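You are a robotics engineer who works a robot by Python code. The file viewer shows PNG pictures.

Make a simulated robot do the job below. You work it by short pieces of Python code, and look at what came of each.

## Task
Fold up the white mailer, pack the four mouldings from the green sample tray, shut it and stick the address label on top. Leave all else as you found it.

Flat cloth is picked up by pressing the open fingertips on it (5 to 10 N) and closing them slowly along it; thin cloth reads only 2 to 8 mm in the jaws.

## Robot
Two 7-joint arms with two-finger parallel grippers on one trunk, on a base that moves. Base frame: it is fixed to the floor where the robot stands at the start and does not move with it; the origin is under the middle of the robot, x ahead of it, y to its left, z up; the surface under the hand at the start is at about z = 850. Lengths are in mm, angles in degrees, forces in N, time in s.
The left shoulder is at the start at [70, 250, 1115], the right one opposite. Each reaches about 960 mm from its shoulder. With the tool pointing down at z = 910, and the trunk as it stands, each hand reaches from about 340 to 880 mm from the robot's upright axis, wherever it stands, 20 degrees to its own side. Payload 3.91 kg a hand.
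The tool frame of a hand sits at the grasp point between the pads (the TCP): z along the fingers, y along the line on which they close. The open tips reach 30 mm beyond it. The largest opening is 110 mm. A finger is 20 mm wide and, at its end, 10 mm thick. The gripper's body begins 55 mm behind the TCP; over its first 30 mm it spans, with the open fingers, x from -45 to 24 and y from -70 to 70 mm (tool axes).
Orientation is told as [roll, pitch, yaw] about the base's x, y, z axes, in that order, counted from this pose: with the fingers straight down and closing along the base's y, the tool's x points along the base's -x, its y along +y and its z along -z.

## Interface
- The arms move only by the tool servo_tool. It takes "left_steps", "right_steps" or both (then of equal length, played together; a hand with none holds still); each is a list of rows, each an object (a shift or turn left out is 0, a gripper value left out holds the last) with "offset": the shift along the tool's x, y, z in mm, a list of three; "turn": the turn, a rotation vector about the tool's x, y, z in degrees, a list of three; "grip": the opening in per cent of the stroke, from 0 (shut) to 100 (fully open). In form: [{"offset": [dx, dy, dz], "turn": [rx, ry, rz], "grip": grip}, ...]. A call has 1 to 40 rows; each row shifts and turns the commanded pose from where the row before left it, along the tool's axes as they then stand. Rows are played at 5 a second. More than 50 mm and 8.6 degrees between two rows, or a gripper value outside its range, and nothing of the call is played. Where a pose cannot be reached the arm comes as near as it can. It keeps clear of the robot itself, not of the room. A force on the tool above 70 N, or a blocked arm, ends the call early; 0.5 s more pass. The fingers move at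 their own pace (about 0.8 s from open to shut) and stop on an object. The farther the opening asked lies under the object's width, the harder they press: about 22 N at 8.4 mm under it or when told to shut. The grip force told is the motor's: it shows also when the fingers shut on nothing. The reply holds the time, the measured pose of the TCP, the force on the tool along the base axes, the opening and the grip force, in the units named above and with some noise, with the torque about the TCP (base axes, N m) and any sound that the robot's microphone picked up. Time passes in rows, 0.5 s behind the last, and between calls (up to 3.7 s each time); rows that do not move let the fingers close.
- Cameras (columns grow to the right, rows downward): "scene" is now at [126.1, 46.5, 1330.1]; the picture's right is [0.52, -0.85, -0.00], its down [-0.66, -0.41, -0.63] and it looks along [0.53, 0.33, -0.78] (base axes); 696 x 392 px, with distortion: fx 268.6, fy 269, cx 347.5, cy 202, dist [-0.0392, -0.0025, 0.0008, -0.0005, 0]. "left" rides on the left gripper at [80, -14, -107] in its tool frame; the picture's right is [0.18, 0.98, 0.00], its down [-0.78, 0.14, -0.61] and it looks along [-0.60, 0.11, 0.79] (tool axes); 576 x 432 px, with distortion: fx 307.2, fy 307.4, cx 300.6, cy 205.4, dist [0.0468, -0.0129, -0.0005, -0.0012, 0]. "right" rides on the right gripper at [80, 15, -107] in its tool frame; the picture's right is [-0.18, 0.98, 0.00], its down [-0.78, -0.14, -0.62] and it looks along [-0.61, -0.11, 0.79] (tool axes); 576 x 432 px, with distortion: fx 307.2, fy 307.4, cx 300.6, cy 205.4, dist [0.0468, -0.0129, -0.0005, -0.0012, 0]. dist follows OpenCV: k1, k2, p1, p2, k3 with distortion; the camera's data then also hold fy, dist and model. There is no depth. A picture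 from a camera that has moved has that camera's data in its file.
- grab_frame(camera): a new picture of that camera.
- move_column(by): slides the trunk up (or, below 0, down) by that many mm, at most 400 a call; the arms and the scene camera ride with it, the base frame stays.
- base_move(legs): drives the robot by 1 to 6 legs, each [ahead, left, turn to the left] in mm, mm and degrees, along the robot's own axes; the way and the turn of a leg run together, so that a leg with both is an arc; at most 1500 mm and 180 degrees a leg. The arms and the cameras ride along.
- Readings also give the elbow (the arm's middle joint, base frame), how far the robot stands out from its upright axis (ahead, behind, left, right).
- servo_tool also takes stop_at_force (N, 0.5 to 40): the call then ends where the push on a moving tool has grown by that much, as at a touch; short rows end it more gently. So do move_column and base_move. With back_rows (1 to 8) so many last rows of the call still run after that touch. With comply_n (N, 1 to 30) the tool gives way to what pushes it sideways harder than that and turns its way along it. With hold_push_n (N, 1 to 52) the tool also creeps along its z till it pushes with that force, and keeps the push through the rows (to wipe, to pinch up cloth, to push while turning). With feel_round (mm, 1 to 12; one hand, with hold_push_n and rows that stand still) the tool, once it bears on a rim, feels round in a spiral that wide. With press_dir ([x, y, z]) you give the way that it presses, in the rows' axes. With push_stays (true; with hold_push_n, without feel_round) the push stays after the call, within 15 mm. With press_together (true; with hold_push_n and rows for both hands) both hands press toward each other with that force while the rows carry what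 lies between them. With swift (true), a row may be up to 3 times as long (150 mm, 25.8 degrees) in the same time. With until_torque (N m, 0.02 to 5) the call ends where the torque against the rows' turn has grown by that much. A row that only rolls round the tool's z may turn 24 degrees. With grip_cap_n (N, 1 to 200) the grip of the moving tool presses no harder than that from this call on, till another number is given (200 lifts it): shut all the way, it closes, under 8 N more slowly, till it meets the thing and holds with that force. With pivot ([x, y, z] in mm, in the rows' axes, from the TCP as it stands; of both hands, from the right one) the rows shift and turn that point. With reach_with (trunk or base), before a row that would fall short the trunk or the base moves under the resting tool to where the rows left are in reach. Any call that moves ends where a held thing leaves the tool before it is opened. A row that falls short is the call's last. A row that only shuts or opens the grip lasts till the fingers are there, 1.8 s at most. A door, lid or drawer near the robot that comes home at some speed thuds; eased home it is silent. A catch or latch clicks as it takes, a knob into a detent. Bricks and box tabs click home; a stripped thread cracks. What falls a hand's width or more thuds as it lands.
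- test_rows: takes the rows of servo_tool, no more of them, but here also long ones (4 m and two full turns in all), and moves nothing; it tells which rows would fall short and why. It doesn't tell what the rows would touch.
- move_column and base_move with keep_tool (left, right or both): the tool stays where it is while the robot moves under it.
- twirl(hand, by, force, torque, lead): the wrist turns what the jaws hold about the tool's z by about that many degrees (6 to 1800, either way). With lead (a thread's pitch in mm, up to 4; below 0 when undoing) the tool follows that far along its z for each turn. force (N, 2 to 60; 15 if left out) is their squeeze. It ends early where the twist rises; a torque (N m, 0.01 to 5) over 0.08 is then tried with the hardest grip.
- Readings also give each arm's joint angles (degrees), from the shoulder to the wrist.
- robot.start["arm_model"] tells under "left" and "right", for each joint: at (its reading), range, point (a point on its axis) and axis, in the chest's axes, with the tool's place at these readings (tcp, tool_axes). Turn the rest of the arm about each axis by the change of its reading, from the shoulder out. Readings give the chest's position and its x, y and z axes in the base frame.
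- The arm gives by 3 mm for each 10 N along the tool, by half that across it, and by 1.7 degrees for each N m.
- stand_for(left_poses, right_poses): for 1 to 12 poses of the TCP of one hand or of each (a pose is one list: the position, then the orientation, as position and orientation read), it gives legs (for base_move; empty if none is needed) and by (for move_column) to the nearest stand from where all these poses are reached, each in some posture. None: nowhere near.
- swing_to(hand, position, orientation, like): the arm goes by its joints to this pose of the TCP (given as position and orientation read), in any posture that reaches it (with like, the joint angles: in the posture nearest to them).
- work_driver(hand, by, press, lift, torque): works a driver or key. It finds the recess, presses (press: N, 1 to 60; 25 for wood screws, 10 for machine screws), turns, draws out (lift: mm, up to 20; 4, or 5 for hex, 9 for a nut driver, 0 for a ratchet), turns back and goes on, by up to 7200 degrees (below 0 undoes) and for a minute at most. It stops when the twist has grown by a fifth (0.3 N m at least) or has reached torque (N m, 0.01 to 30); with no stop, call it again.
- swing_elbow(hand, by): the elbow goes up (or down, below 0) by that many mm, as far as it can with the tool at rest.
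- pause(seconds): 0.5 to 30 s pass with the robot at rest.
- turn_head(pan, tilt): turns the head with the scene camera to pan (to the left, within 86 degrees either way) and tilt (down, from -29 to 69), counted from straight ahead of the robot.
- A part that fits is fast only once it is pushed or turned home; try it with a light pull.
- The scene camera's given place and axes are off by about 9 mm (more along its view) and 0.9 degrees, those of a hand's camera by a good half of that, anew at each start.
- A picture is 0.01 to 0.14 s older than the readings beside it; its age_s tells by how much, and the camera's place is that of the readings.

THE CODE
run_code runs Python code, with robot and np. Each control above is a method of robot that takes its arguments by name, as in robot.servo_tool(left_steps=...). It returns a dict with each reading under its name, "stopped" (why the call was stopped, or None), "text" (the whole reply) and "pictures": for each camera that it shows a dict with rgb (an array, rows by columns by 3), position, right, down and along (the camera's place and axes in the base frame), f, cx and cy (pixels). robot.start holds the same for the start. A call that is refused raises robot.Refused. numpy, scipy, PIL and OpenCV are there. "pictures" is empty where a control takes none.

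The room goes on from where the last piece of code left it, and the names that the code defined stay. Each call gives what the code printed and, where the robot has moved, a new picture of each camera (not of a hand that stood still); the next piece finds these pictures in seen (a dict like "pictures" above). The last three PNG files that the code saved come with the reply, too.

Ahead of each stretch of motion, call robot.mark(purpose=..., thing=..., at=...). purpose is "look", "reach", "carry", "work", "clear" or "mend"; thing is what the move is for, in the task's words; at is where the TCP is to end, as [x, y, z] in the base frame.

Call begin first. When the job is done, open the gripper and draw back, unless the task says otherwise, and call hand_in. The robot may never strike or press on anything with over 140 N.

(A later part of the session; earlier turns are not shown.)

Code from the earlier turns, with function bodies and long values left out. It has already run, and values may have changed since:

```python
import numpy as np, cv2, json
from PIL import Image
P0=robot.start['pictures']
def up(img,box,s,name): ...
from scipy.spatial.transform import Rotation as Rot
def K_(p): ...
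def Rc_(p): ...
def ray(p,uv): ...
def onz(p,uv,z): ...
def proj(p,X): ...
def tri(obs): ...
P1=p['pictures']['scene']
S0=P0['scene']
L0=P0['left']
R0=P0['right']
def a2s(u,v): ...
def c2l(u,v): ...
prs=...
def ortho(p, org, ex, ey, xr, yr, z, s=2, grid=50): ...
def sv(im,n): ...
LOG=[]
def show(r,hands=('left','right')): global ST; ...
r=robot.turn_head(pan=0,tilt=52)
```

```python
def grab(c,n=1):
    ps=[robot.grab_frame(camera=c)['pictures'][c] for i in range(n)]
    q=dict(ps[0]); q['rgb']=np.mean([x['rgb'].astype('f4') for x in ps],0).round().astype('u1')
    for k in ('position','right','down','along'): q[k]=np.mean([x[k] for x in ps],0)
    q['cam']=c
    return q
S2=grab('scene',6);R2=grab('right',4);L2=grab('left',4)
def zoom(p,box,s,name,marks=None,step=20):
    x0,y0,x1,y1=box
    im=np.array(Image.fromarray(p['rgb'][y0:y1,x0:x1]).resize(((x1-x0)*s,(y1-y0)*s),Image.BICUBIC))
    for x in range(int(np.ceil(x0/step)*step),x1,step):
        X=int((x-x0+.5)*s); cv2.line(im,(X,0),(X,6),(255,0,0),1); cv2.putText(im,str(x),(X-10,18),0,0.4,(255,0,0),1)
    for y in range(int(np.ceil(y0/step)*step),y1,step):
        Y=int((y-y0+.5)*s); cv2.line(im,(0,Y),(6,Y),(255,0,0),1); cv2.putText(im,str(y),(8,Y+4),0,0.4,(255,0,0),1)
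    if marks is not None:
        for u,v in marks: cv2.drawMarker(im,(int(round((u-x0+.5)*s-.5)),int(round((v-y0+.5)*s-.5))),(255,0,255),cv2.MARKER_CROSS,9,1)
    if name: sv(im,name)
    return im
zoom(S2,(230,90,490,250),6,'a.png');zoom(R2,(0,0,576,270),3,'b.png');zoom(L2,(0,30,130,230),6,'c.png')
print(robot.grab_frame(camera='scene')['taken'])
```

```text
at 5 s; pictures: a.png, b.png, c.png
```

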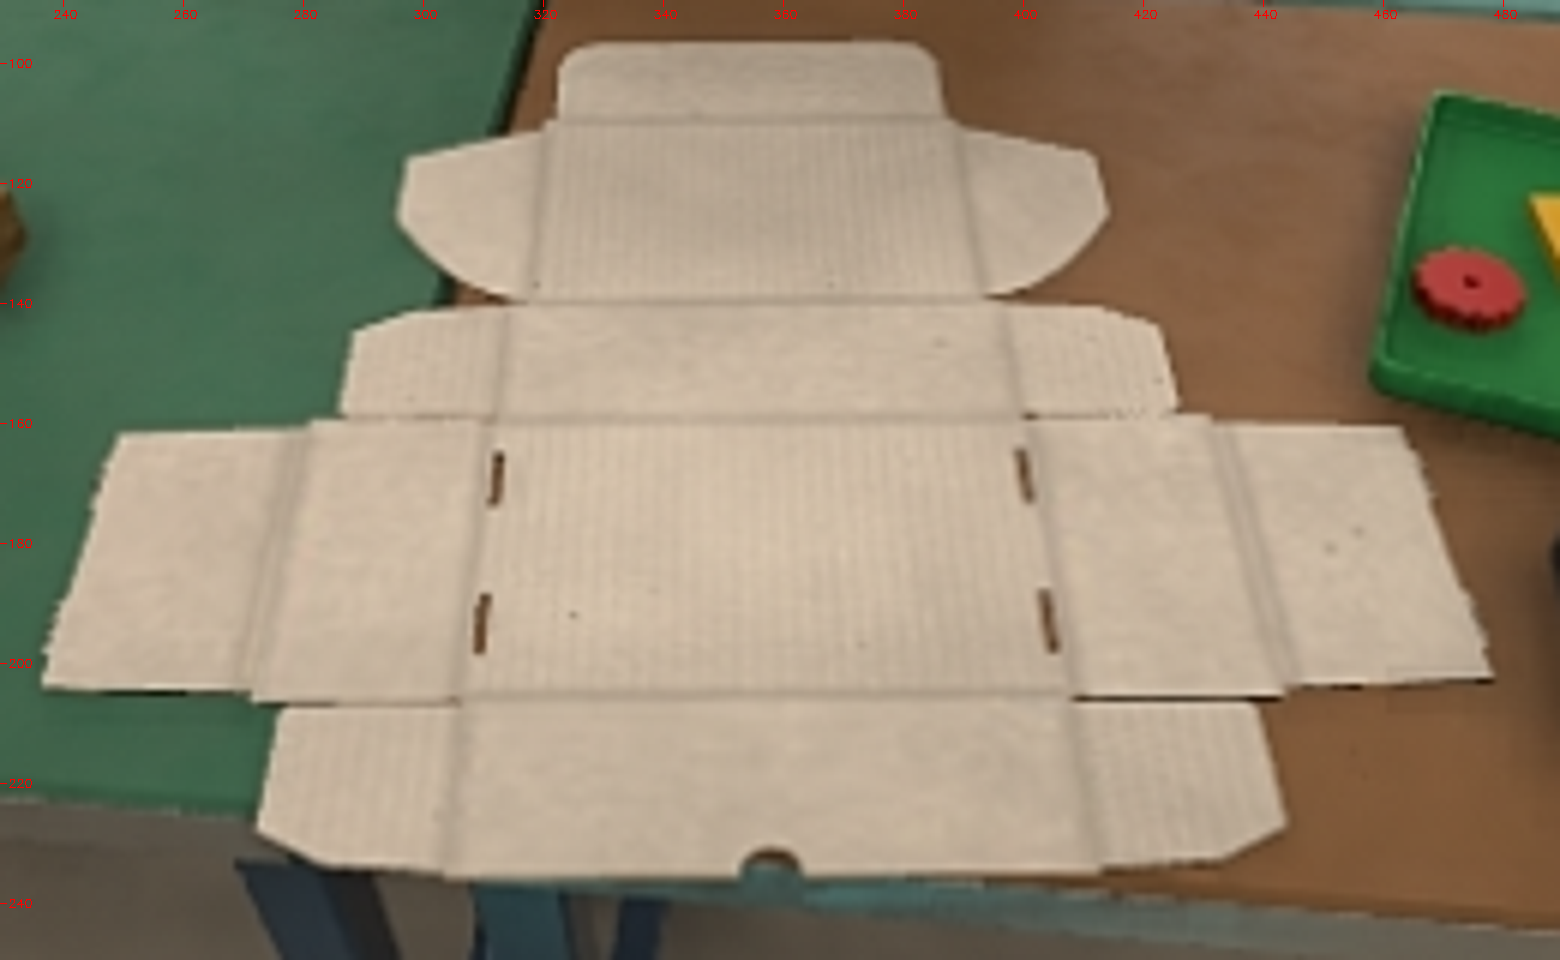

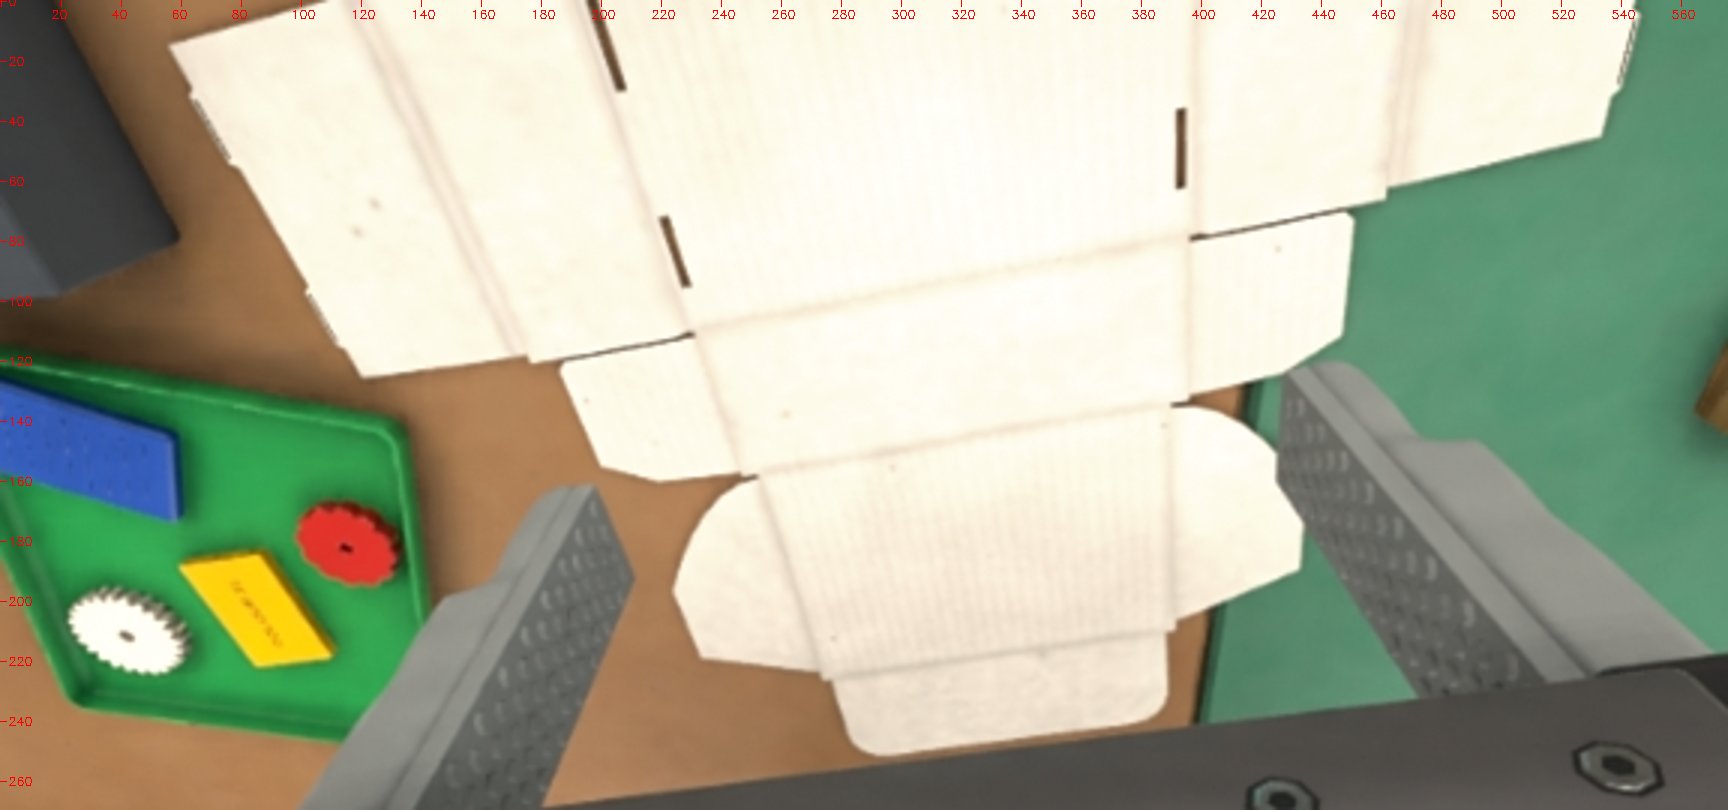

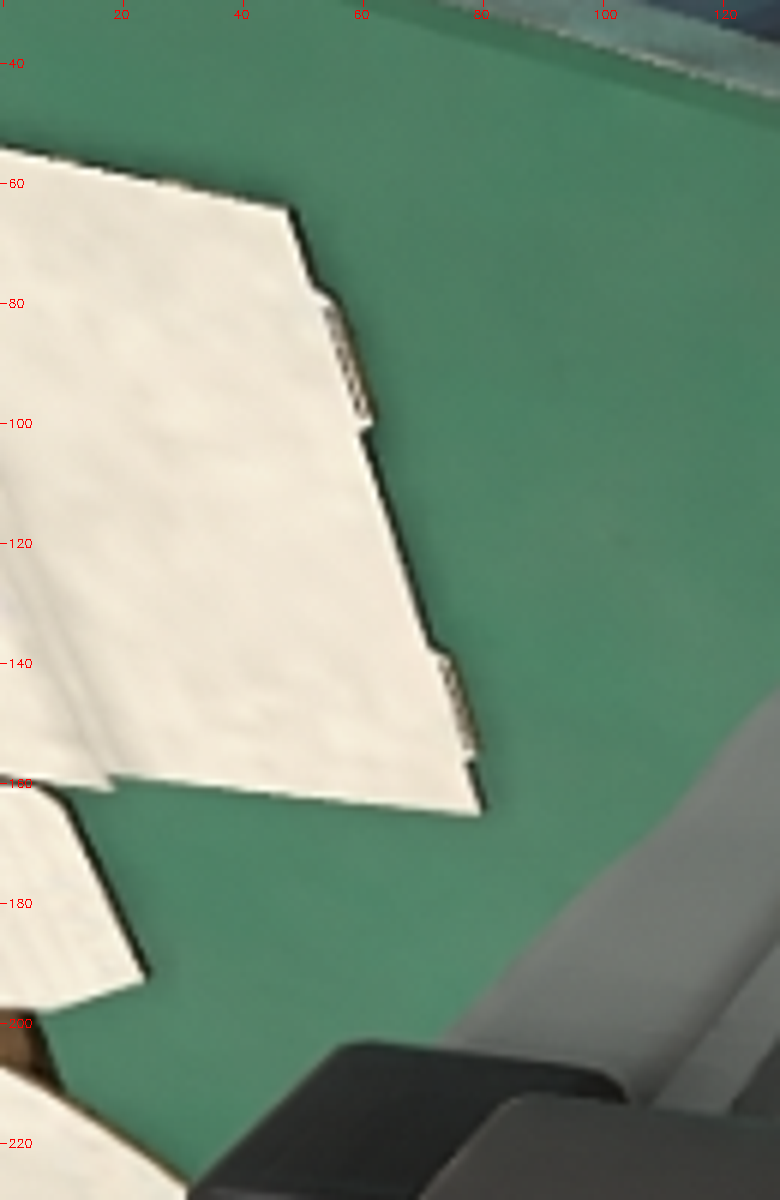

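```python
from scipy.optimize import least_squares
S0=dict(S0,cam='scene');P1=dict(P1,cam='scene');L0=dict(L0,cam='left');R0=dict(R0,cam='right')
def z2(o,s): return lambda u,v:(o[0]+(u+.5)/s-.5,o[1]+(v+.5)/s-.5)
def fo(p): return lambda c,r: tuple(proj(p,[[850-r/1.5,750-c/1.5,851]])[0])
OBS=[]
def addobs(p,f,d,sig=0.5):
    for k,v in d.items(): OBS.append((p,k,np.array(f(*v)),sig))
addobs(S2,z2((230,90),6),dict(sBLf=(499,452),sBLn=(493,505),sFLf=(485,593),sFLn=(478,654),sBRf=(1020,448),sBRn=(1029,502),sFRf=(1044,589),sFRn=(1054,653),LIf=(119,434),LIn=(42,686),RIf=(1402,427),RIn=(1494,677),LOf=(311,421),LOn=(251,701),ROf=(1211,416),ROn=(1286,695),LD1=(397,215),LD2=(408,157),RD1=(1109,211),RD2=(1096,154),eBL=(354,331),eBR=(1159,324),eFL=(256,828),eFR=(1286,825),red=(1471,282),FWl=(444,878),FWr=(1100,873)))
addobs(R2,z2((0,0),3),dict(sBLf=(1181,188),sBLn=(1181,108),sBRf=(687,287),sBRn=(664,216),sFRf=(622,91),LIf=(1602,136),RIf=(362,378),RIn=(169,45),LOf=(1386,199),ROf=(529,362),LD2=(1300,569),RD1=(673,590),RD2=(701,657),eBL=(1342,336),eBR=(601,466),red=(346,547),white=(127,636)))
addobs(L2,z2((0,30),6),dict(LIn=(287,209),LIf=(482,815),LOf=(116,792),eBL=(146,980)))
addobs(L0,z2((0,0),3),dict(sBLf=(792,66),sBRf=(293,267),sBRn=(237,191),sFRf=(132,52),LD1=(1063,402),LD2=(1085,493),ROf=(166,377),eBL=(1040,212),LOf=(1034,39),eBR=(287,481),red=(57,604)))
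addobs(S0,fo(S0),dict(sBLf=(382,638),sBLn=(404,674),sBRf=(669,478),sBRn=(690,516),sFRf=(725,578),sFRn=(747,620),sFLf=(439,738),sFLn=(460,776),LD2=(148,405),LD1=(182,470),RD2=(599,150),RD1=(633,215),RIf=(875,339),RIn=(971,517),eBR=(706,320),eFR=(896,670),red=(877,167),white=(1056,13),LIf=(160,738),LIn=(261,914)))
addobs(P1,fo(P1),dict(sBRf=(677,505),sBRn=(697,544),sFRf=(732,604),sFRn=(753,644),RD2=(610,187),RD1=(645,252),RIf=(879,367),RIn=(975,541),eBR=(713,351),eFR=(901,694),red=(879,203),white=(1056,48)))
addobs(R0,lambda u,v:(u,v),dict(red=(449,120),white=(367,191),RIf=(457.5,39)),0.8)
CAL={c:np.zeros(6) for c in ('scene','left','right')}
def cal(p,d=None):
    if p.get('caled'): return p
    d=CAL[p['cam']] if d is None else d
    R=Rc_(p); R2_=R@Rot.from_rotvec(np.radians(d[3:])).as_matrix()
    q=dict(p); q['position']=np.array(p['position'])+R@d[:3]; q['right'],q['down'],q['along']=R2_.T; q['caled']=True
    return q
def toolR(o): return Rot.from_euler('xyz',o,degrees=True).as_matrix()@np.diag([-1,1,-1.])
zoom(R2,(130,140,230,280),6,'a.png');zoom(R2,(410,105,550,240),6,'b.png');
im=np.hstack([zoom(L2,(100,100,220,230),6,None),zoom(L2,(385,140,505,270),6,None)]);sv(im,'c.png')
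def BA(ztab=None,extra=None,verbose=True):
    names=sorted({o[1] for o in OBS}); free=[n for n in names if n in('red','white') or n.startswith('_')]
    init={}
    for p,k,uv,s in OBS: init.setdefault(k,onz(cal(p),[uv],853)[0])
    x0=np.r_[CAL['scene'],CAL['left'],CAL['right'],853,np.concatenate([init[n] for n in names])]
    def res(x):
        D={'scene':x[:6],'left':x[6:12],'right':x[12:18]}; X={n:x[19+3*i:22+3*i] for i,n in enumerate(names)}
        cache={};out=[]
        for p,k,uv,s in OBS:
            if id(p) not in cache: cache[id(p)]=cal(p,D[p['cam']])
            out+=list((proj(cache[id(p)],X[k])[0]-uv)/s)
        out+=list(x[:6]/[6,6,9,.9,.9,.9])+list(x[6:12]/[3.5,3.5,5,.5,.5,.5])+list(x[12:18]/[3.5,3.5,5,.5,.5,.5])
        out+=[(X[n][2]-x[18])/0.4 for n in names if n not in free]
        out.append((x[18]-853)/6 if ztab is None else (x[18]-ztab)/0.3)
        if extra: out+=list(extra(D))
        return np.array(out)
    s=least_squares(res,x0,loss='soft_l1'); x=s.x
    CAL.update({'scene':x[:6],'left':x[6:12],'right':x[12:18]})
    X={n:x[19+3*i:22+3*i] for i,n in enumerate(names)}
    rr=res(x)[:2*len(OBS)].reshape(-1,2)
    if verbose:
        print('rms',np.sqrt((rr**2).mean()),'z',x[18]); print({k:np.round(v,2).tolist() for k,v in CAL.items()})
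        print([(o[0]['cam'],o[1],r_) for o,r_ in zip(OBS,rr) if np.abs(r_).max()>2.5])
    return X,x[18]
PT,zb=BA()
for k,v in PT.items(): print(k,v)
```

```text
rms 0.4332304535918557 z 851.8284367015419
{'scene': [-10.14, 1.75, 5.18, -0.59, -0.81, -0.09], 'left': [-1.18, 5.58, -2.66, 0.26, -0.03, 0.49], 'right': [-3.32, 2.57, 3.75, 0.58, -0.18, -0.23]}
[]
FWl [229.6 406.  851.8]
FWr [338.1 213.8 851.8]
LD1 [512.  631.2 851.9]
LD2 [554.3 654.4 851.9]
LIf [338.8 648.6 852. ]
LIn [224.6 584.1 851.7]
LOf [383.9 583.6 851.7]
LOn [256.3 510.4 851.8]
RD1 [676.9 336.9 851.9]
RD2 [719.3 360.2 851.8]
RIf [601.3 179.7 851.8]
RIn [486.1 116.  851.8]
ROf [568.2 251.9 851.8]
ROn [441.2 180.9 851.8]
eBL [437.9 600.2 851.9]
eBR [611.6 290.  852. ]
eFL [214.3 474.2 851.8]
eFR [386.7 164.2 851.8]
red [694.3 175.7 863.7]
sBLf [406.  501.2 851.8]
sBLn [380.4 486.8 851.8]
sBRf [510.4 314.3 851.8]
sBRn [484.7 300.3 851.8]
sFLf [340.  464.1 851.8]
sFLn [314.8 450.  851.8]
sFRf [444.7 277.3 851.7]
sFRn [418.6 262.5 851.8]
white [793.2  63.5 863.3]
at 5 s; pictures: a.png, b.png, c.png
```

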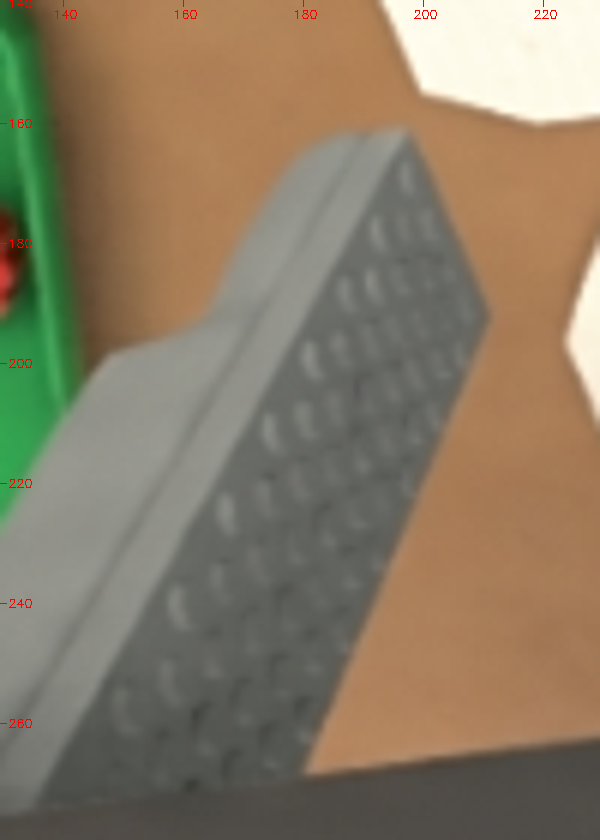

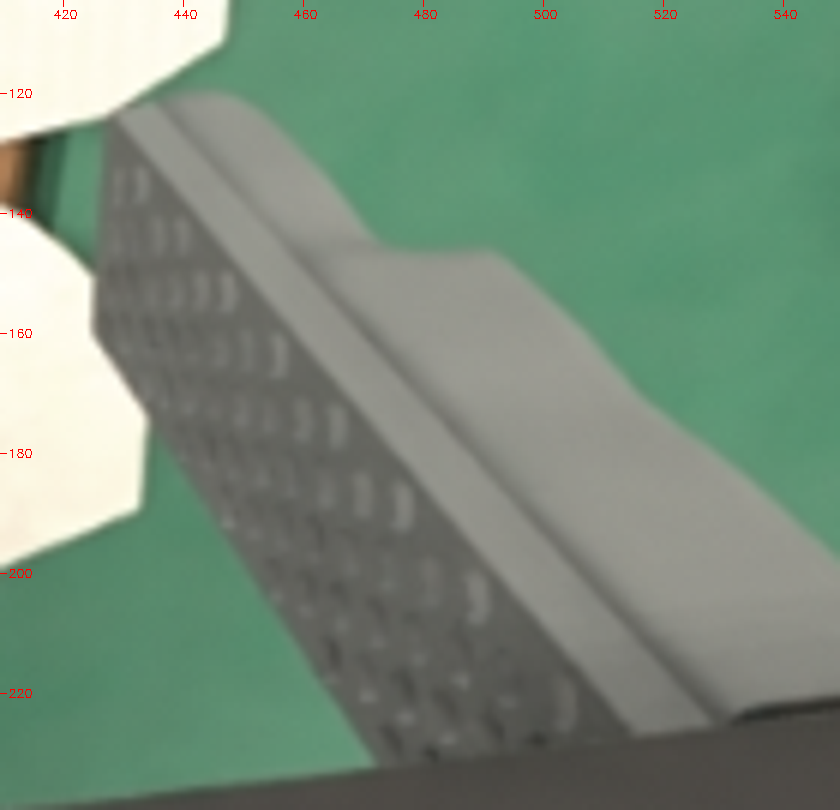

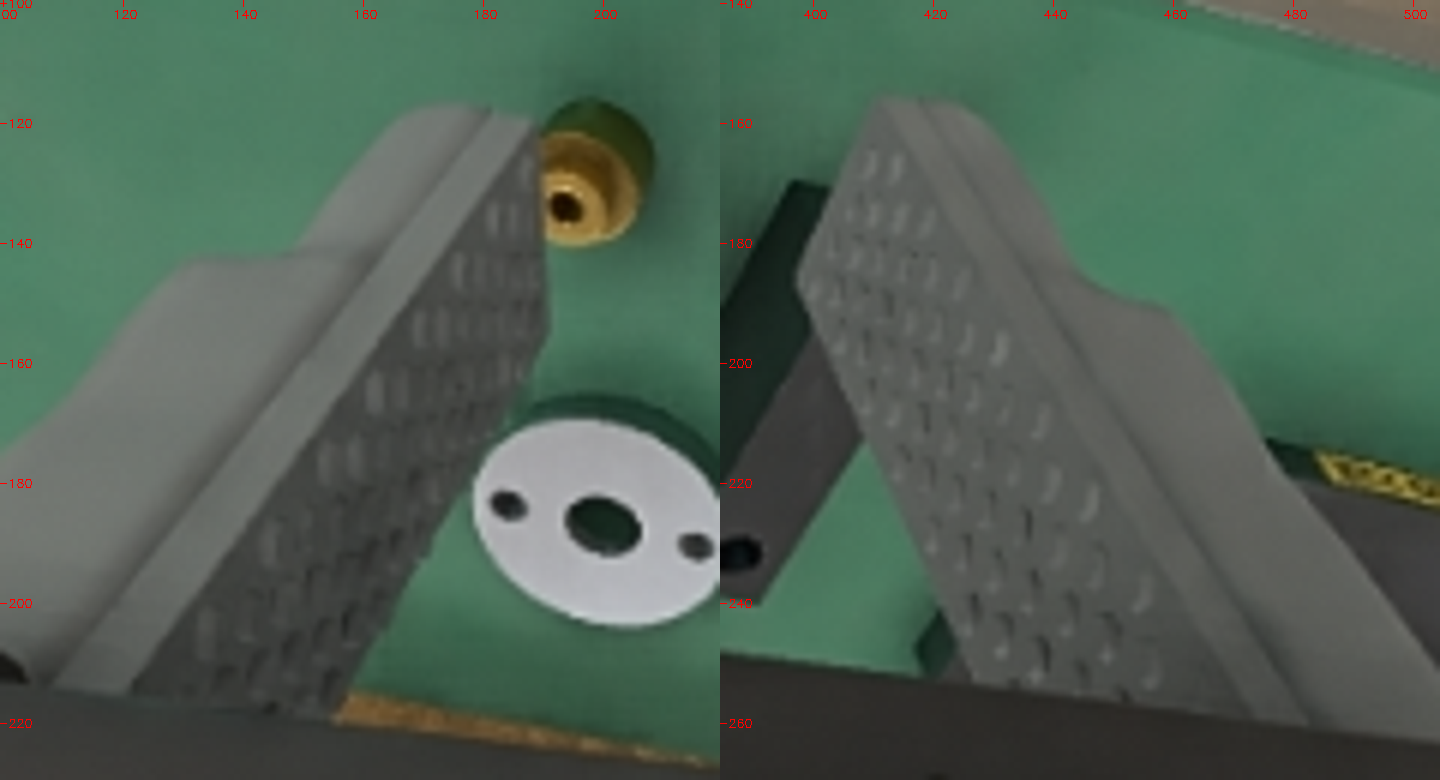

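```python
stR=ST
def fingerpts(h,st,w=10,zt=30):
    g=st[h+'_finger_gap']/2;R=toolR(st[h+'_orientation']);t=np.array(st[h+'_position'])
    return t+np.array([[w,-g,zt],[-w,-g,zt],[w,g,zt],[-w,g,zt]])@R.T
fR=np.array([z2((130,140),6)(408,128),z2((130,140),6)(491,317),z2((410,105),6)(108,110),z2((410,105),6)(92,328)])
fL=np.array([z2((100,100),6)(536,120),z2((100,100),6)(550,332),z2((385,140),6)(157,100),z2((385,140),6)(75,285)])
print(proj(cal(R2),fingerpts('right',stR))-fR);print(proj(cal(L2),fingerpts('left',stR))-fL)
def extraF(D): return np.r_[(proj(cal(R2,D['right']),fingerpts('right',stR))-fR).ravel(),(proj(cal(L2,D['left']),fingerpts('left',stR))-fL).ravel()]/1.0
PT,zb=BA(extra=extraF)
print(proj(cal(R2),fingerpts('right',stR))-fR);print(proj(cal(L2),fingerpts('left',stR))-fL)
sl=np.array([PT[k] for k in PT if k[0]=='s']);C0=sl.mean(0)
ev=(PT['LIf']+PT['LIn']+PT['LOf']+PT['LOn']-PT['RIf']-PT['RIn']-PT['ROf']-PT['ROn']);ev[2]=0;ev/=np.linalg.norm(ev);eu=np.array([ev[1],-ev[0],0])
TH=np.degrees(np.arctan2(eu[1],eu[0]));print(C0,TH)
for k,v in PT.items(): print(k,np.round([(v-C0)@eu,(v-C0)@ev,v[2]],1))
sv(ortho(cal(R2),C0,eu,ev,(-100,400),(-300,300),zb,s=2.5,grid=20),'a.png')
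sv(ortho(cal(S2),C0,eu,ev,(-220,400),(-560,480),zb,s=1.6,grid=50),'b.png')
```

```text
[[-2.9  1.7]
 [-2.4  2.2]
 [-6.9  2.6]
 [-6.7  3.8]]
[[-0.4 -1.3]
 [-0.6  0.5]
 [-3.  -2.9]
 [-3.3 -1.8]]
rms 0.44608706403393716 z 849.8830382606126
{'scene': [-9.31, 2.18, 6.85, -0.64, -0.77, -0.04], 'left': [-1.92, 4.18, -0.57, 0.14, -0.11, 0.51], 'right': [-5.73, 4.03, 6.14, 0.84, -0.1, -0.13]}
[]
[[-0.2 -0.4]
 [ 0.4  0.9]
 [-0.3 -0.7]
 [-0.5  1.4]]
[[ 0.1 -0.2]
 [-0.1  2. ]
 [ 0.5 -1.6]
 [-0.2 -0.2]]
[413.5 381.1 849.9] 29.140309682405903
FWl [-148.   110.2  849.9]
FWr [-147.1 -110.6  849.9]
LD1 [208.2 168.9 849.9]
LD2 [256.5 168.5 849.9]
LIf [ 65.8 268.8 850.1]
LIn [-65.3 268.2 849.7]
LOf [ 73.3 189.9 849.7]
LOn [-73.8 188.3 849.9]
RD1 [ 208.5 -168.4  849.9]
RD2 [ 256.7 -168.6  849.9]
RIf [  66.1 -268.8  849.8]
RIn [ -65.4 -268.4  849.9]
ROf [  72.5 -189.7  849.8]
ROn [ -73.1 -189.6  849.9]
eBL [128.7 178.  850. ]
eBR [ 128.9 -177.6  850. ]
eFL [-128.1  177.2  849.9]
eFR [-128.8 -177.5  849.9]
red [ 145.3 -317.7  861.8]
sBLf [ 52.5 107.2 849.9]
sBLn [ 23.1 107.  849.9]
sBRf [  52.4 -107.   849.9]
sBRn [  23.2 -106.6  849.9]
sFLf [-23.2 107.  849.9]
sFLn [-52.1 107.  849.9]
sFRf [ -22.9 -107.2  849.8]
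sFRn [ -53.  -107.3  849.9]
white [ 177.4 -464.1  860.1]
at 5 s; pictures: a.png, b.png
```

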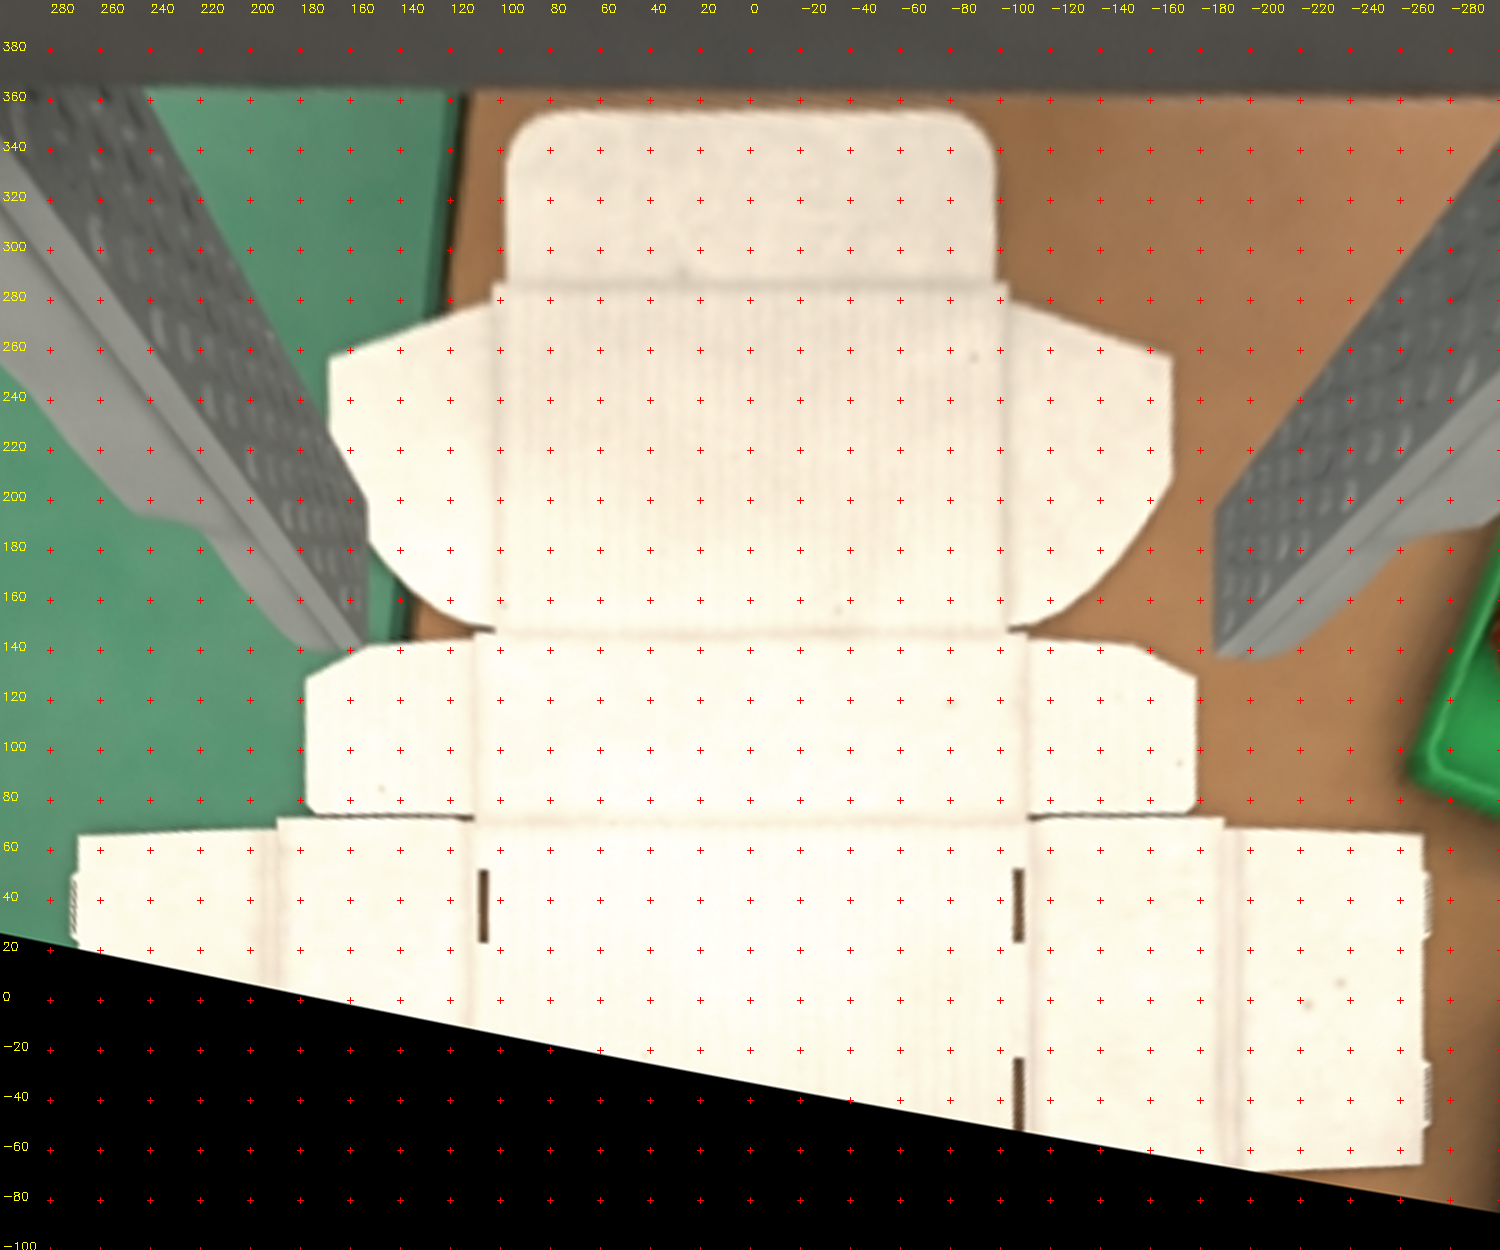

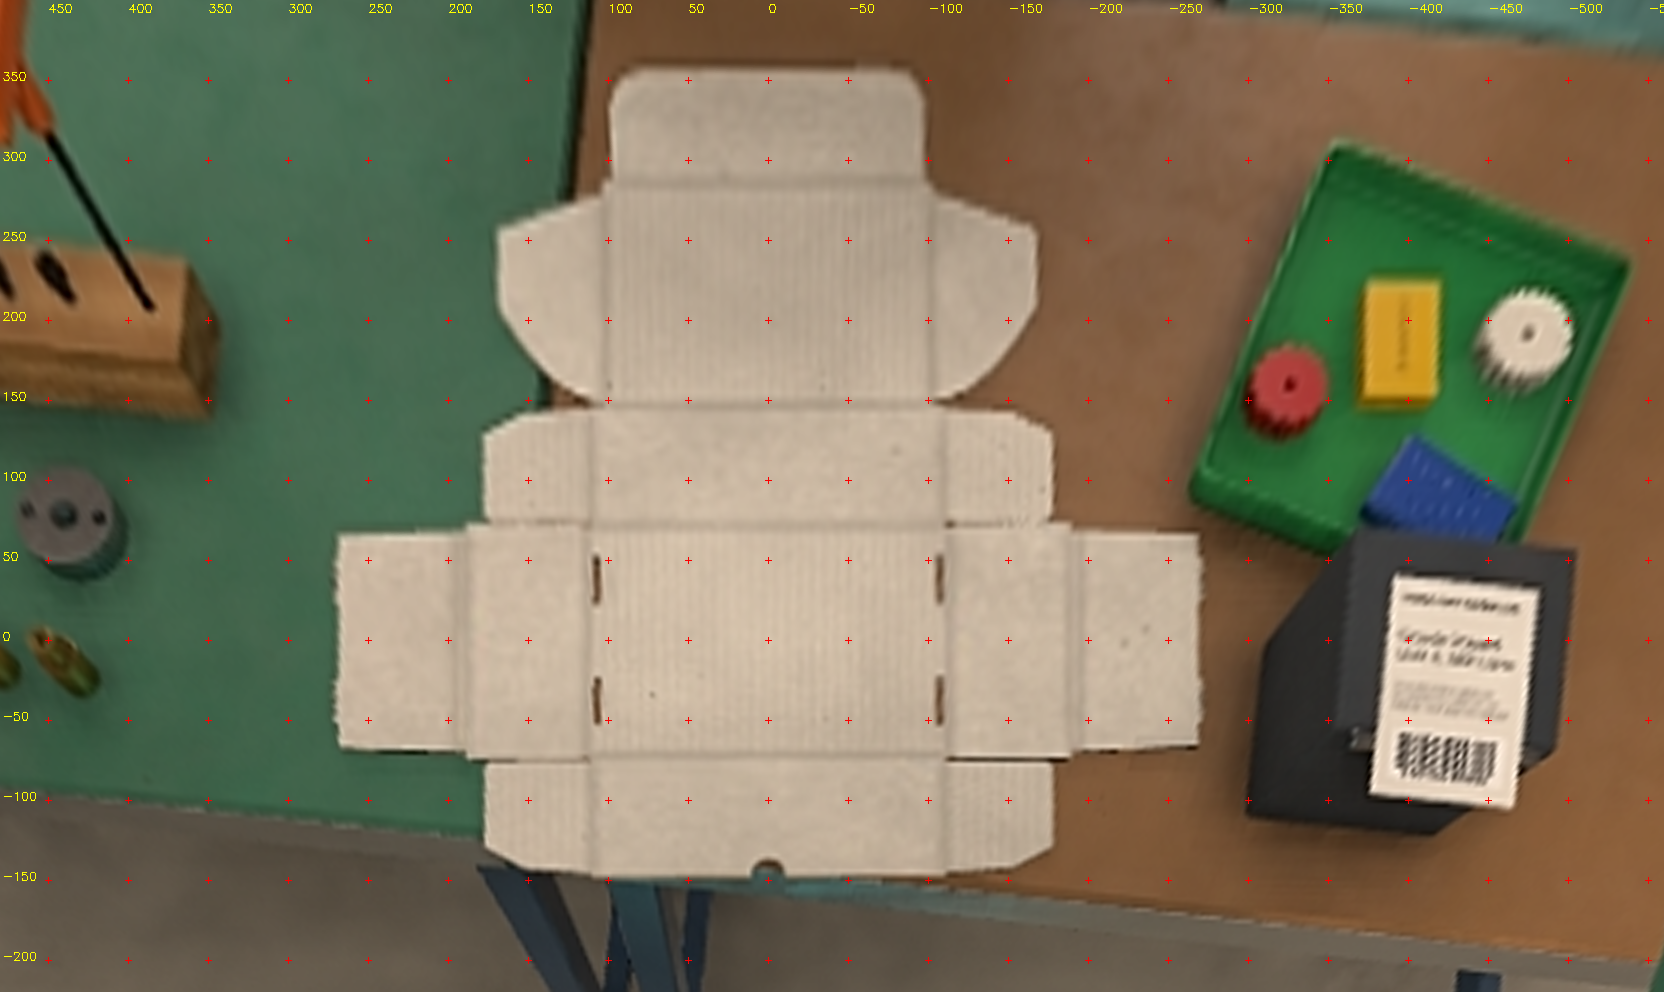

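```python
from scipy.spatial.transform import Slerp
ZT=847.5
RW=np.array([eu,ev,[0,0,1.]]).T; OW=np.array([C0[0],C0[1],0.])
def W2B(p): return OW+np.array([0,0,ZT])+np.array(p,float)@RW.T
def B2W(p): return (np.array(p,float)-OW-np.array([0,0,ZT]))@RW
def nrm(a): a=np.array(a,float); return a/np.linalg.norm(a)
def ori(d,c):
    z=nrm(d);x=nrm(np.array(c,float)-np.dot(c,z)*z);return np.array([x,np.cross(z,x),z]).T
def rot(ax,deg): return Rot.from_rotvec(nrm(ax)*np.radians(deg)).as_matrix()
U,V,Z=np.eye(3)
# a pose = (tip centre in work frame, R in work frame)
def meas(h,st=None):
    st=st or ST;R=RW.T@toolR(st[h+'_orientation']);return B2W(st[h+'_position'])+30*R[:,2],R
CMD={h:meas(h) for h in('left','right')};GR={'left':100,'right':100}
def tcpB(P): return W2B(P[0]-30*P[1][:,2])
def eul(R): return Rot.from_matrix(RW@R@np.diag([-1,1,-1.])).as_euler('xyz',degrees=True)
def seg(P0,P1,n):
    rv=Rot.from_matrix(P0[1].T@P1[1]).as_rotvec()
    return [(P0[0]+(np.array(P1[0],float)-P0[0])*t,P0[1]@Rot.from_rotvec(rv*t).as_matrix()) for t in np.arange(1,n+1)/n]
def nsteps(P0,P1,step=40,ang=8):
    a=np.degrees(Rot.from_matrix(P0[1].T@P1[1]).magnitude())
    d=max(np.linalg.norm(tcpB(P0)-tcpB(P1)),np.linalg.norm(np.array(P0[0])-P1[0]))
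    return int(max(1,np.ceil(max(d/step,a/ang)-1e-6)))
def path(h,wps,start=None):
    # wps: (pos,R or None,grip or None,step[,n])
    P=start or CMD[h];g=GR[h];out=[]
    for w in wps:
        w=list(w)+[None]*(5-len(w))
        Q=(np.array(w[0],float) if w[0] is not None else P[0],P[1] if w[1] is None else w[1]);g1=g if w[2] is None else w[2]
        n=max(w[4] or 0,nsteps(P,Q,w[3] or 40))
        for i,s in enumerate(seg(P,Q,n)): out.append((s[0],s[1],g+(g1-g)*(i+1)/n))
        P=Q;g=g1
    return out
def smooth(h,pts,k=1):
    P=np.array([CMD[h][0]]+[p[0] for p in pts])
    for _ in range(k): P[1:-1]=.25*P[:-2]+.5*P[1:-1]+.25*P[2:]
    return [(P[i+1],p[1],p[2]) for i,p in enumerate(pts)]
def resamp(h,pts,n):
    if len(pts)==n: return pts
    A=[(CMD[h][0],CMD[h][1],GR[h])]+pts;out=[]
    for t in np.arange(1,n+1)/n*len(pts):
        i=min(int(t),len(pts)-1);f=t-i;rv=Rot.from_matrix(A[i][1].T@A[i+1][1]).as_rotvec()
        out.append((A[i][0]*(1-f)+A[i+1][0]*f,A[i][1]@Rot.from_rotvec(rv*f).as_matrix(),A[i][2]*(1-f)+A[i+1][2]*f))
    return out
def rows(h,pts):
    P=CMD[h];g=GR[h];out=[]
    for q in pts:
        d=(q[0]-30*q[1][:,2])-(P[0]-30*P[1][:,2])
        r={'offset':[round(float(x),3) for x in P[1].T@d],'turn':[round(float(x),4) for x in np.degrees(Rot.from_matrix(P[1].T@q[1]).as_rotvec())]}
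        if abs(q[2]-g)>1e-6: r['grip']=float(np.clip(q[2],0,100))
        out.append(r);P=q;g=q[2]
    return out
def test(L=None,R=None):
    kw={}
    if L and R: n=max(len(L),len(R));L=resamp('left',L,n);R=resamp('right',R,n)
    if L: kw['left_steps']=rows('left',L)
    if R: kw['right_steps']=rows('right',R)
    t=robot.test_rows(**kw);print(len(L or R),t['text']);return t
def rep(r):
    global ST
    ST=r;LOG.append({k:v for k,v in r.items() if k!='pictures'})
    print('t',r['time'],'stopped:',r['stopped'])
    for h in('left','right'):
        p,R=meas(h);print(' ',h,'tip',p,'err',p-CMD[h][0],'%.1fdeg'%np.degrees(Rot.from_matrix(R.T@CMD[h][1]).magnitude()),'F',np.array(r[h+'_contact_force'])@RW,'gap',r[h+'_finger_gap'],'gf',r[h+'_gripper_force'],'q',np.round(r[h+'_joint angles']).astype(int))
    for l in r['text'].split('\n'):
        k=l.split(':')[0]
        if k not in ['time','trunk travel left (down, up)','robot x, y, heading','stands out','chest position','chest axes','head pan, tilt']+[h+'_'+s for h in('left','right') for s in('position','orientation','contact_force','wrist_torque','finger_gap','gripper_force','joint angles','elbow')]: print('  >',l)
def go(L=None,R=None,**kw):
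    if L and R: n=max(len(L),len(R));L=resamp('left',L,n);R=resamp('right',R,n)
    if L: kw['left_steps']=rows('left',L)
    if R: kw['right_steps']=rows('right',R)
    r=robot.servo_tool(**kw)
    for h,pts in(('left',L),('right',R)):
        if pts:
            CMD[h]=pts[-1][:2];GR[h]=pts[-1][2]
    rep(r)
    for h,pts in(('left',L),('right',R)):
        if pts and (r['stopped'] or 'hold_push_n' in kw or 'comply_n' in kw): CMD[h]=meas(h)
    return r
def mark(purpose,thing,pts): robot.mark(purpose=purpose,thing=thing,at=[round(float(x),1) for x in tcpB(pts[-1])])
# finger profile
c=cal(R2);Rt=toolR(stR['right_orientation']);t=np.array(stR['right_position'])
for uv in [(428,123),(435,121),(446,120),(452,123),(472,144),(491,146),(516,171),(549,199),(575,218)]:
    o=(c['position']-t)@Rt;d=ray(c,[uv])[0]@Rt;print(uv,o+d*(10-o[0])/d[0])
print(CMD['left'][0],CMD['right'][0],B2W([-78.7,112.2,ZT]))
RH=ori(-Z,-V)
LF=ori([1,0,-1],V)
pR=path('right',[([15,-50,60],RH,0),([15,-50,10])]);test(R=pR)
pL=path('left',[([-175,90,40],LF,0),([-145,90,-20]),([-120,90,40]),([-30,90,40])]);test(L=pL)
```

```text
(428, 123) [10.  55.2 29.1]
(435, 121) [10.  58.4 29.8]
(446, 120) [10.  62.9 28.9]
(452, 123) [10.  63.9 25. ]
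(472, 144) [10.  63.6  4.5]
(491, 146) [10.  68.7  0.8]
(516, 171) [ 10.   68.1 -17. ]
(549, 199) [ 10.   68.6 -32.7]
(575, 218) [ 10.   69.6 -41.4]
[-128.1  546.5  243.4] [ 15.7   3.  282. ] [-560.9    4.9    0. ]
Traceback (most recent call last):
  File "code10", line 89, in <module>
    pR=path('right',[([15,-50,60],RH,0),([15,-50,10])]);test(R=pR)
  File "code10", line 31, in path
    n=max(w[4] or 0,nsteps(P,Q,w[3] or 40))
                    ~~~~~~^^^^^^^^^^^^^^^^
  File "code10", line 22, in nsteps
    a=np.degrees(Rot.from_matrix(P0[1].T@P1[1]).magnitude())
                                 ~~~~~~~^~~~~~
ValueError: matmul: Input operand 1 does not have enough dimensions (has 0, gufunc core with signature (n?,k),(k,m?)->(n?,m?) requires 1)
at 5 s; pictures: none, as the robot has not moved
```

```python
_path=path
def path(h,wps,start=None):
    return _path(h,[w if isinstance(w,tuple) else (w,) for w in wps],start)
pR=path('right',[([15,-50,60],RH,0),([15,-50,10])]);test(R=pR)
pL=path('left',[([-175,90,40],LF,0),([-145,90,-20]),([-120,90,40]),([-30,90,40])]);test(L=pL)
LF2=ori([1,0,-1],-U)
pL2=path('left',[([-175,90,40],LF2,0),([-145,90,-20]),([-120,90,40]),([-30,90,40])]);test(L=pL2)
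test(L=pL,R=pR)
test(L=pL2,R=pR)
```

```text
14 right hand would fall short: row 9, 10, 11, 12 (row 9: joint 7 at its end (1 is at the shoulder); short by 7.0 mm and 3.0 degrees; another posture of the arm reaches the last pose; with reach_with the robot looks for a place from which the rows are in reach)
20 left hand would fall short: row 7, 8, 9, 10, 11, 12 (row 7: joint 4 at its end (1 is at the shoulder); short by 36.0 mm and 7.0 degrees; another posture of the arm reaches the last pose; with reach_with the robot looks for a place from which the rows are in reach)
20 left hand would fall short: row 7, 8, 9, 10, 11, 12, 13, 14, 15 (row 7: joint 4 at its end (1 is at the shoulder); short by 27.0 mm and 3.0 degrees; another posture of the arm reaches the last pose; with reach_with the robot looks for a place from which the rows are in reach)
20 left hand would fall short: row 7, 8, 9, 10, 11, 12 (row 7: joint 4 at its end (1 is at the shoulder); short by 36.0 mm and 7.0 degrees; another posture of the arm reaches the last pose; with reach_with the robot looks for a place from which the rows are in reach)
right hand would fall short: row 13, 14, 15, 16, 17, 18 (row 13: joint 7 at its end (1 is at the shoulder); short by 6.0 mm and 3.0 degrees; another posture of the arm reaches the last pose; with reach_with the robot looks for a place from which the rows are in reach)
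20 left hand would fall short: row 7, 8, 9, 10, 11, 12, 13, 14, 15 (row 7: joint 4 at its end (1 is at the shoulder); short by 27.0 mm and 3.0 degrees; another posture of the arm reaches the last pose; with reach_with the robot looks for a place from which the rows are in reach)
right hand would fall short: row 13, 14, 15, 16, 17, 18 (row 13: joint 7 at its end (1 is at the shoulder); short by 6.0 mm and 3.0 degrees; another posture of the arm reaches the last pose; with reach_with the robot looks for a place from which the rows are in reach)
at 5 s; pictures: scene
```

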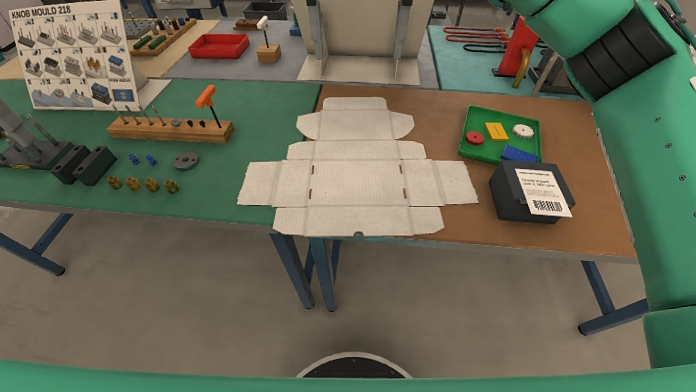

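```python
AM=robot.start['arm_model']
def fk(h,q,ch=None,dz=0):
    m=AM[h];ch=ch or ST
    R=np.eye(3);t=np.zeros(3);pts=[];axs=[]
    for i in range(7):
        a=nrm(m['axis'][i]);p=np.array(m['point'][i])
        pts.append(R@p+t);axs.append(R@a)
        Ri=Rot.from_rotvec(a*np.radians(q[i]-m['at'][i])).as_matrix()
        t=R@(p-Ri@p)+t;R=R@Ri
    tcp=R@np.array(m['tcp'])+t;Rt=R@np.array(m['tool_axes']).T
    Cm=np.array(ch['chest axes']).T;cp=np.array(ch['chest position'])+[0,0,dz]
    f=lambda x:B2W(np.array(x)@Cm.T+cp)
    Rw=RW.T@Cm@Rt
    return f(tcp)+30*Rw[:,2],Rw,f(pts),np.array(axs)@Cm.T@RW
for h in('left','right'):
    p,R,pts,ax=fk(h,ST[h+'_joint angles']);print(p,CMD[h][0],pts[3],B2W(ST[h+'_elbow']))
def ik(h,P,q0,dz=0,it=60,center=0.02):
    rg=np.array(AM[h]['range']);q=np.array(q0,float);mid=rg.mean(1);hw=(rg[:,1]-rg[:,0])/2
    for k in range(it):
        p,R,pts,ax=fk(h,q,dz=dz)
        e=np.r_[P[0]-p,200*Rot.from_matrix(P[1]@R.T).as_rotvec()]
        J=np.r_[np.cross(ax,p-pts).T,200*ax.T]*np.pi/180
        Ji=J.T@np.linalg.inv(J@J.T+0.01*np.eye(6));x=(q-mid)/hw
        dq=Ji@e+(np.eye(7)-Ji@J)@(-center*hw*x**7*4)
        dq*=min(1,15/max(1e-9,np.abs(dq).max()));q=np.clip(q+dq,rg[:,0],rg[:,1])
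    return q,np.linalg.norm(e),np.min(np.minimum(q-rg[:,0],rg[:,1]-q))
def follow(h,poses,dz=0,q0=None,P0=None):
    q=np.array(q0 if q0 is not None else ST[h+'_joint angles'],float);P=P0 or (CMD[h][0]+[0,0,dz],CMD[h][1])
    for Q in poses:
        Q=(np.array(Q[0],float),Q[1]);worst=0
        for s in seg(P,Q,nsteps(P,Q,50,10)): q,e,m=ik(h,s,q,dz,it=8);worst=max(worst,e)
        print('  ',h,Q[0],'q',q.round().astype(int),'err %.0f/%.0f margin %.0f'%(e,worst,m),'elbow',fk(h,q,dz=dz)[2][3].round());P=Q
    return q
for dz in(100,200,280):
    print(dz)
    follow('right',[([15,-50,0],ori(-Z,-U)),([15,-50,0],RH),([0,-275,0],ori(-Z,-U)),([150,-320,0],ori(-Z,-U)),([180,-464,0],ori(-Z,-U))],dz)
    follow('left',[([-145,90,-20],LF2),([-145,90,-20],LF),([-30,90,40],LF),([0,275,0],ori(-Z,-U)),([230,175,0],ori(-Z,-U)),([360,50,0],ori(-Z,V))],dz)
```

```text
[-132.2  543.9  244.5] [-128.1  546.5  243.4] [-476.   642.9  367.4] [-474.1  640.4  367. ]
[ 12.6   1.3 283.3] [ 15.7   3.  282. ] [-106.3 -311.3  343.4] [-107.3 -309.5  345.2]
100
   right [ 15. -50.   0.] q [  84   22 -103   92  -97   74 -109] err 0/0 margin 41 elbow [-120. -380.  321.]
   right [ 15. -50.   0.] q [  88   21 -110   92  -93   70 -172] err 93/93 margin 0 elbow [-115. -373.  348.]
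   right [   0. -275.    0.] q [  81   51 -100  102  -99   75 -128] err 0/62 margin 40 elbow [-233. -545.  322.]
   right [ 150. -320.    0.] q [  80   38  -95   67  -93   76 -151] err 0/0 margin 21 elbow [-173. -478.  308.]
   right [ 180. -464.    0.] q [  79   40  -92   46  -90   77 -172] err 5/5 margin 0 elbow [-181. -486.  302.]
   left [-145.   90.  -20.] q [ -66  147   40  144   18 -103  152] err 304/304 margin 0 elbow [-169.  460.  492.]
   left [-145.   90.  -20.] q [ -66  147   37  144   18 -102   67] err 298/303 margin 0 elbow [-169.  461.  491.]
   left [-30.  90.  40.] q [-66 147  43 130  29 -75  45] err 166/239 margin 0 elbow [-169.  459.  493.]
   left [  0. 275.   0.] q [-66 146  31 103 104 -44  53] err 8/148 margin 0 elbow [-173.  469.  488.]
   left [230. 175.   0.] q [-66 147  45  61 124 -57  31] err 286/286 margin 0 elbow [-169.  459.  493.]
   left [360.  50.   0.] q [-66 147  51  43 127 -61 -59] err 508/508 margin 0 elbow [-169.  458.  495.]
200
   right [ 15. -50.   0.] q [  74   20 -104   84 -104   69 -111] err 0/0 margin 43 elbow [-128. -364.  355.]
   right [ 15. -50.   0.] q [  83   16 -118   84  -94   59 -172] err 96/96 margin 0 elbow [-109. -343.  410.]
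   right [   0. -275.    0.] q [  72   47 -103   94 -105   66 -128] err 0/64 margin 44 elbow [-224. -526.  376.]
   right [ 150. -320.    0.] q [  72   33  -96   58  -95   68 -154] err 0/0 margin 18 elbow [-168. -451.  357.]
   right [ 180. -464.    0.] q [  70   32  -91   33  -90   70 -172] err 28/28 margin 0 elbow [-167. -444.  348.]
   left [-145.   90.  -20.] q [ -66  147   34  143    6 -113  157] err 435/435 margin 0 elbow [-169.  461.  591.]
   left [-145.   90.  -20.] q [ -66  147   30  143    5 -115   76] err 442/443 margin 0 elbow [-170.  463.  589.]
   left [-30.  90.  40.] q [-66 147  36 127  17 -79  56] err 282/378 margin 0 elbow [-169.  461.  591.]
   left [  0. 275.   0.] q [-66 147  27  98 101 -33  56] err 126/261 margin 0 elbow [-170.  463.  589.]
   left [230. 175.   0.] q [-66 147  40  61 125 -47  32] err 363/363 margin 0 elbow [-169.  460.  592.]
   left [360.  50.   0.] q [-66 147  46  46 128 -52 -58] err 562/562 margin 0 elbow [-169.  459.  594.]
280
   right [ 15. -50.   0.] q [  66   17 -104   75 -109   65 -115] err 0/0 margin 40 elbow [-141. -343.  384.]
   right [ 15. -50.   0.] q [  77   12 -123   75  -95   53 -172] err 104/104 margin 0 elbow [-113. -315.  445.]
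   right [   0. -275.    0.] q [  66   43 -104   86 -108   59 -130] err 0/71 margin 42 elbow [-217. -503.  416.]
   right [ 150. -320.    0.] q [  65   27  -96   46  -94   62 -160] err 0/0 margin 12 elbow [-164. -413.  393.]
   right [ 180. -464.    0.] q [  64   19  -87    6  -87   64 -172] err 77/77 margin 0 elbow [-148. -356.  378.]
   left [-145.   90.  -20.] q [ -66  147   31  140   -3 -115  159] err 528/528 margin 0 elbow [-169.  462.  670.]
   left [-145.   90.  -20.] q [ -66  147   26  139   -3 -115   76] err 525/528 margin 0 elbow [-170.  463.  669.]
   left [-30.  90.  40.] q [-66 147  32 125  10 -84  63] err 385/500 margin 0 elbow [-169.  462.  670.]
   left [  0. 275.   0.] q [-66 147  24  94  95 -26  61] err 228/362 margin 0 elbow [-170.  464.  668.]
   left [230. 175.   0.] q [-66 147  37  62 125 -40  33] err 434/434 margin 0 elbow [-169.  461.  671.]
   left [360.  50.   0.] q [-66 147  43  48 129 -45 -57] err 615/615 margin 0 elbow [-169.  459.  673.]
at 5 s; pictures: none, as the robot has not moved
```

```python
rng=np.random.default_rng(0)
def sols(h,P,dz,n=25):
    rg=np.array(AM[h]['range']);out=[]
    P=(np.array(P[0],float),P[1])
    for i in range(n):
        q,e,m=ik(h,P,rg.mean(1)+(rg[:,1]-rg[:,0])*rng.uniform(-.35,.35,7),dz,it=45,center=0.03)
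        if e<2 and m>3: out.append((m,q))
    out.sort(key=lambda x:-x[0]);keep=[]
    for m,q in out:
        if all(np.abs(q-k).max()>60 for _,k in keep): keep.append((m,q))
    for m,q in keep[:4]: print('    ',q.round().astype(int),'m %.0f'%m,'elbow',fk(h,q,dz=dz)[2][3].round())
    return keep
for nm,P in [('down,-U',([0,120,0],ori(-Z,-U))),('down,V',([0,120,0],ori(-Z,V))),('LF',([-145,90,-20],LF)),('LF2',([-145,90,-20],LF2))]:
    print(nm);sols('left',P,150)
print('right');sols('right',([15,-50,0],ori(-Z,-U)),150);sols('right',([15,-50,0],RH),150);
```

```text
down,-U
     [  81   30 -108   96 -101   69 -110] m 39 elbow [-137.  436.  356.]
     [ 74  31 -97  96  74 -76  68] m 39 elbow [-152.  445.  315.]
down,V
     [ 75  31 -99  96  75 -75 -22] m 40 elbow [-149.  444.  321.]
     [  53   29  -69   96 -121   94  150] m 21 elbow [-198.  433.  208.]
LF
     [-19   4 -33 128 -30 -70 -59] m 16 elbow [-607.  272.   34.]
     [ 39  34 -95 128  -9 -95   4] m 16 elbow [-274.  459.  148.]
     [-23  -2 -29 128 149  66 113] m 15 elbow [-631.  230.   43.]
LF2
     [-22   0 -30 128 -31 -67  26] m 16 elbow [-623.  244.   39.]
     [ 36  34 -92 128 -10 -94  91] m 16 elbow [-287.  460.  138.]
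right
     [  73   22  -96   89 -106   77 -111] m 38 elbow [-133. -379.  306.]
     [ 72  22 -94  89  73 -79  68] m 36 elbow [-136. -379.  298.]
     [ 65  22 -84  89  67 -85 -24] m 30 elbow [-151. -379.  258.]
     [  55   20  -71   89 -123   94  151] m 21 elbow [-177. -366.  203.]
at 5 s; pictures: none, as the robot has not moved
```

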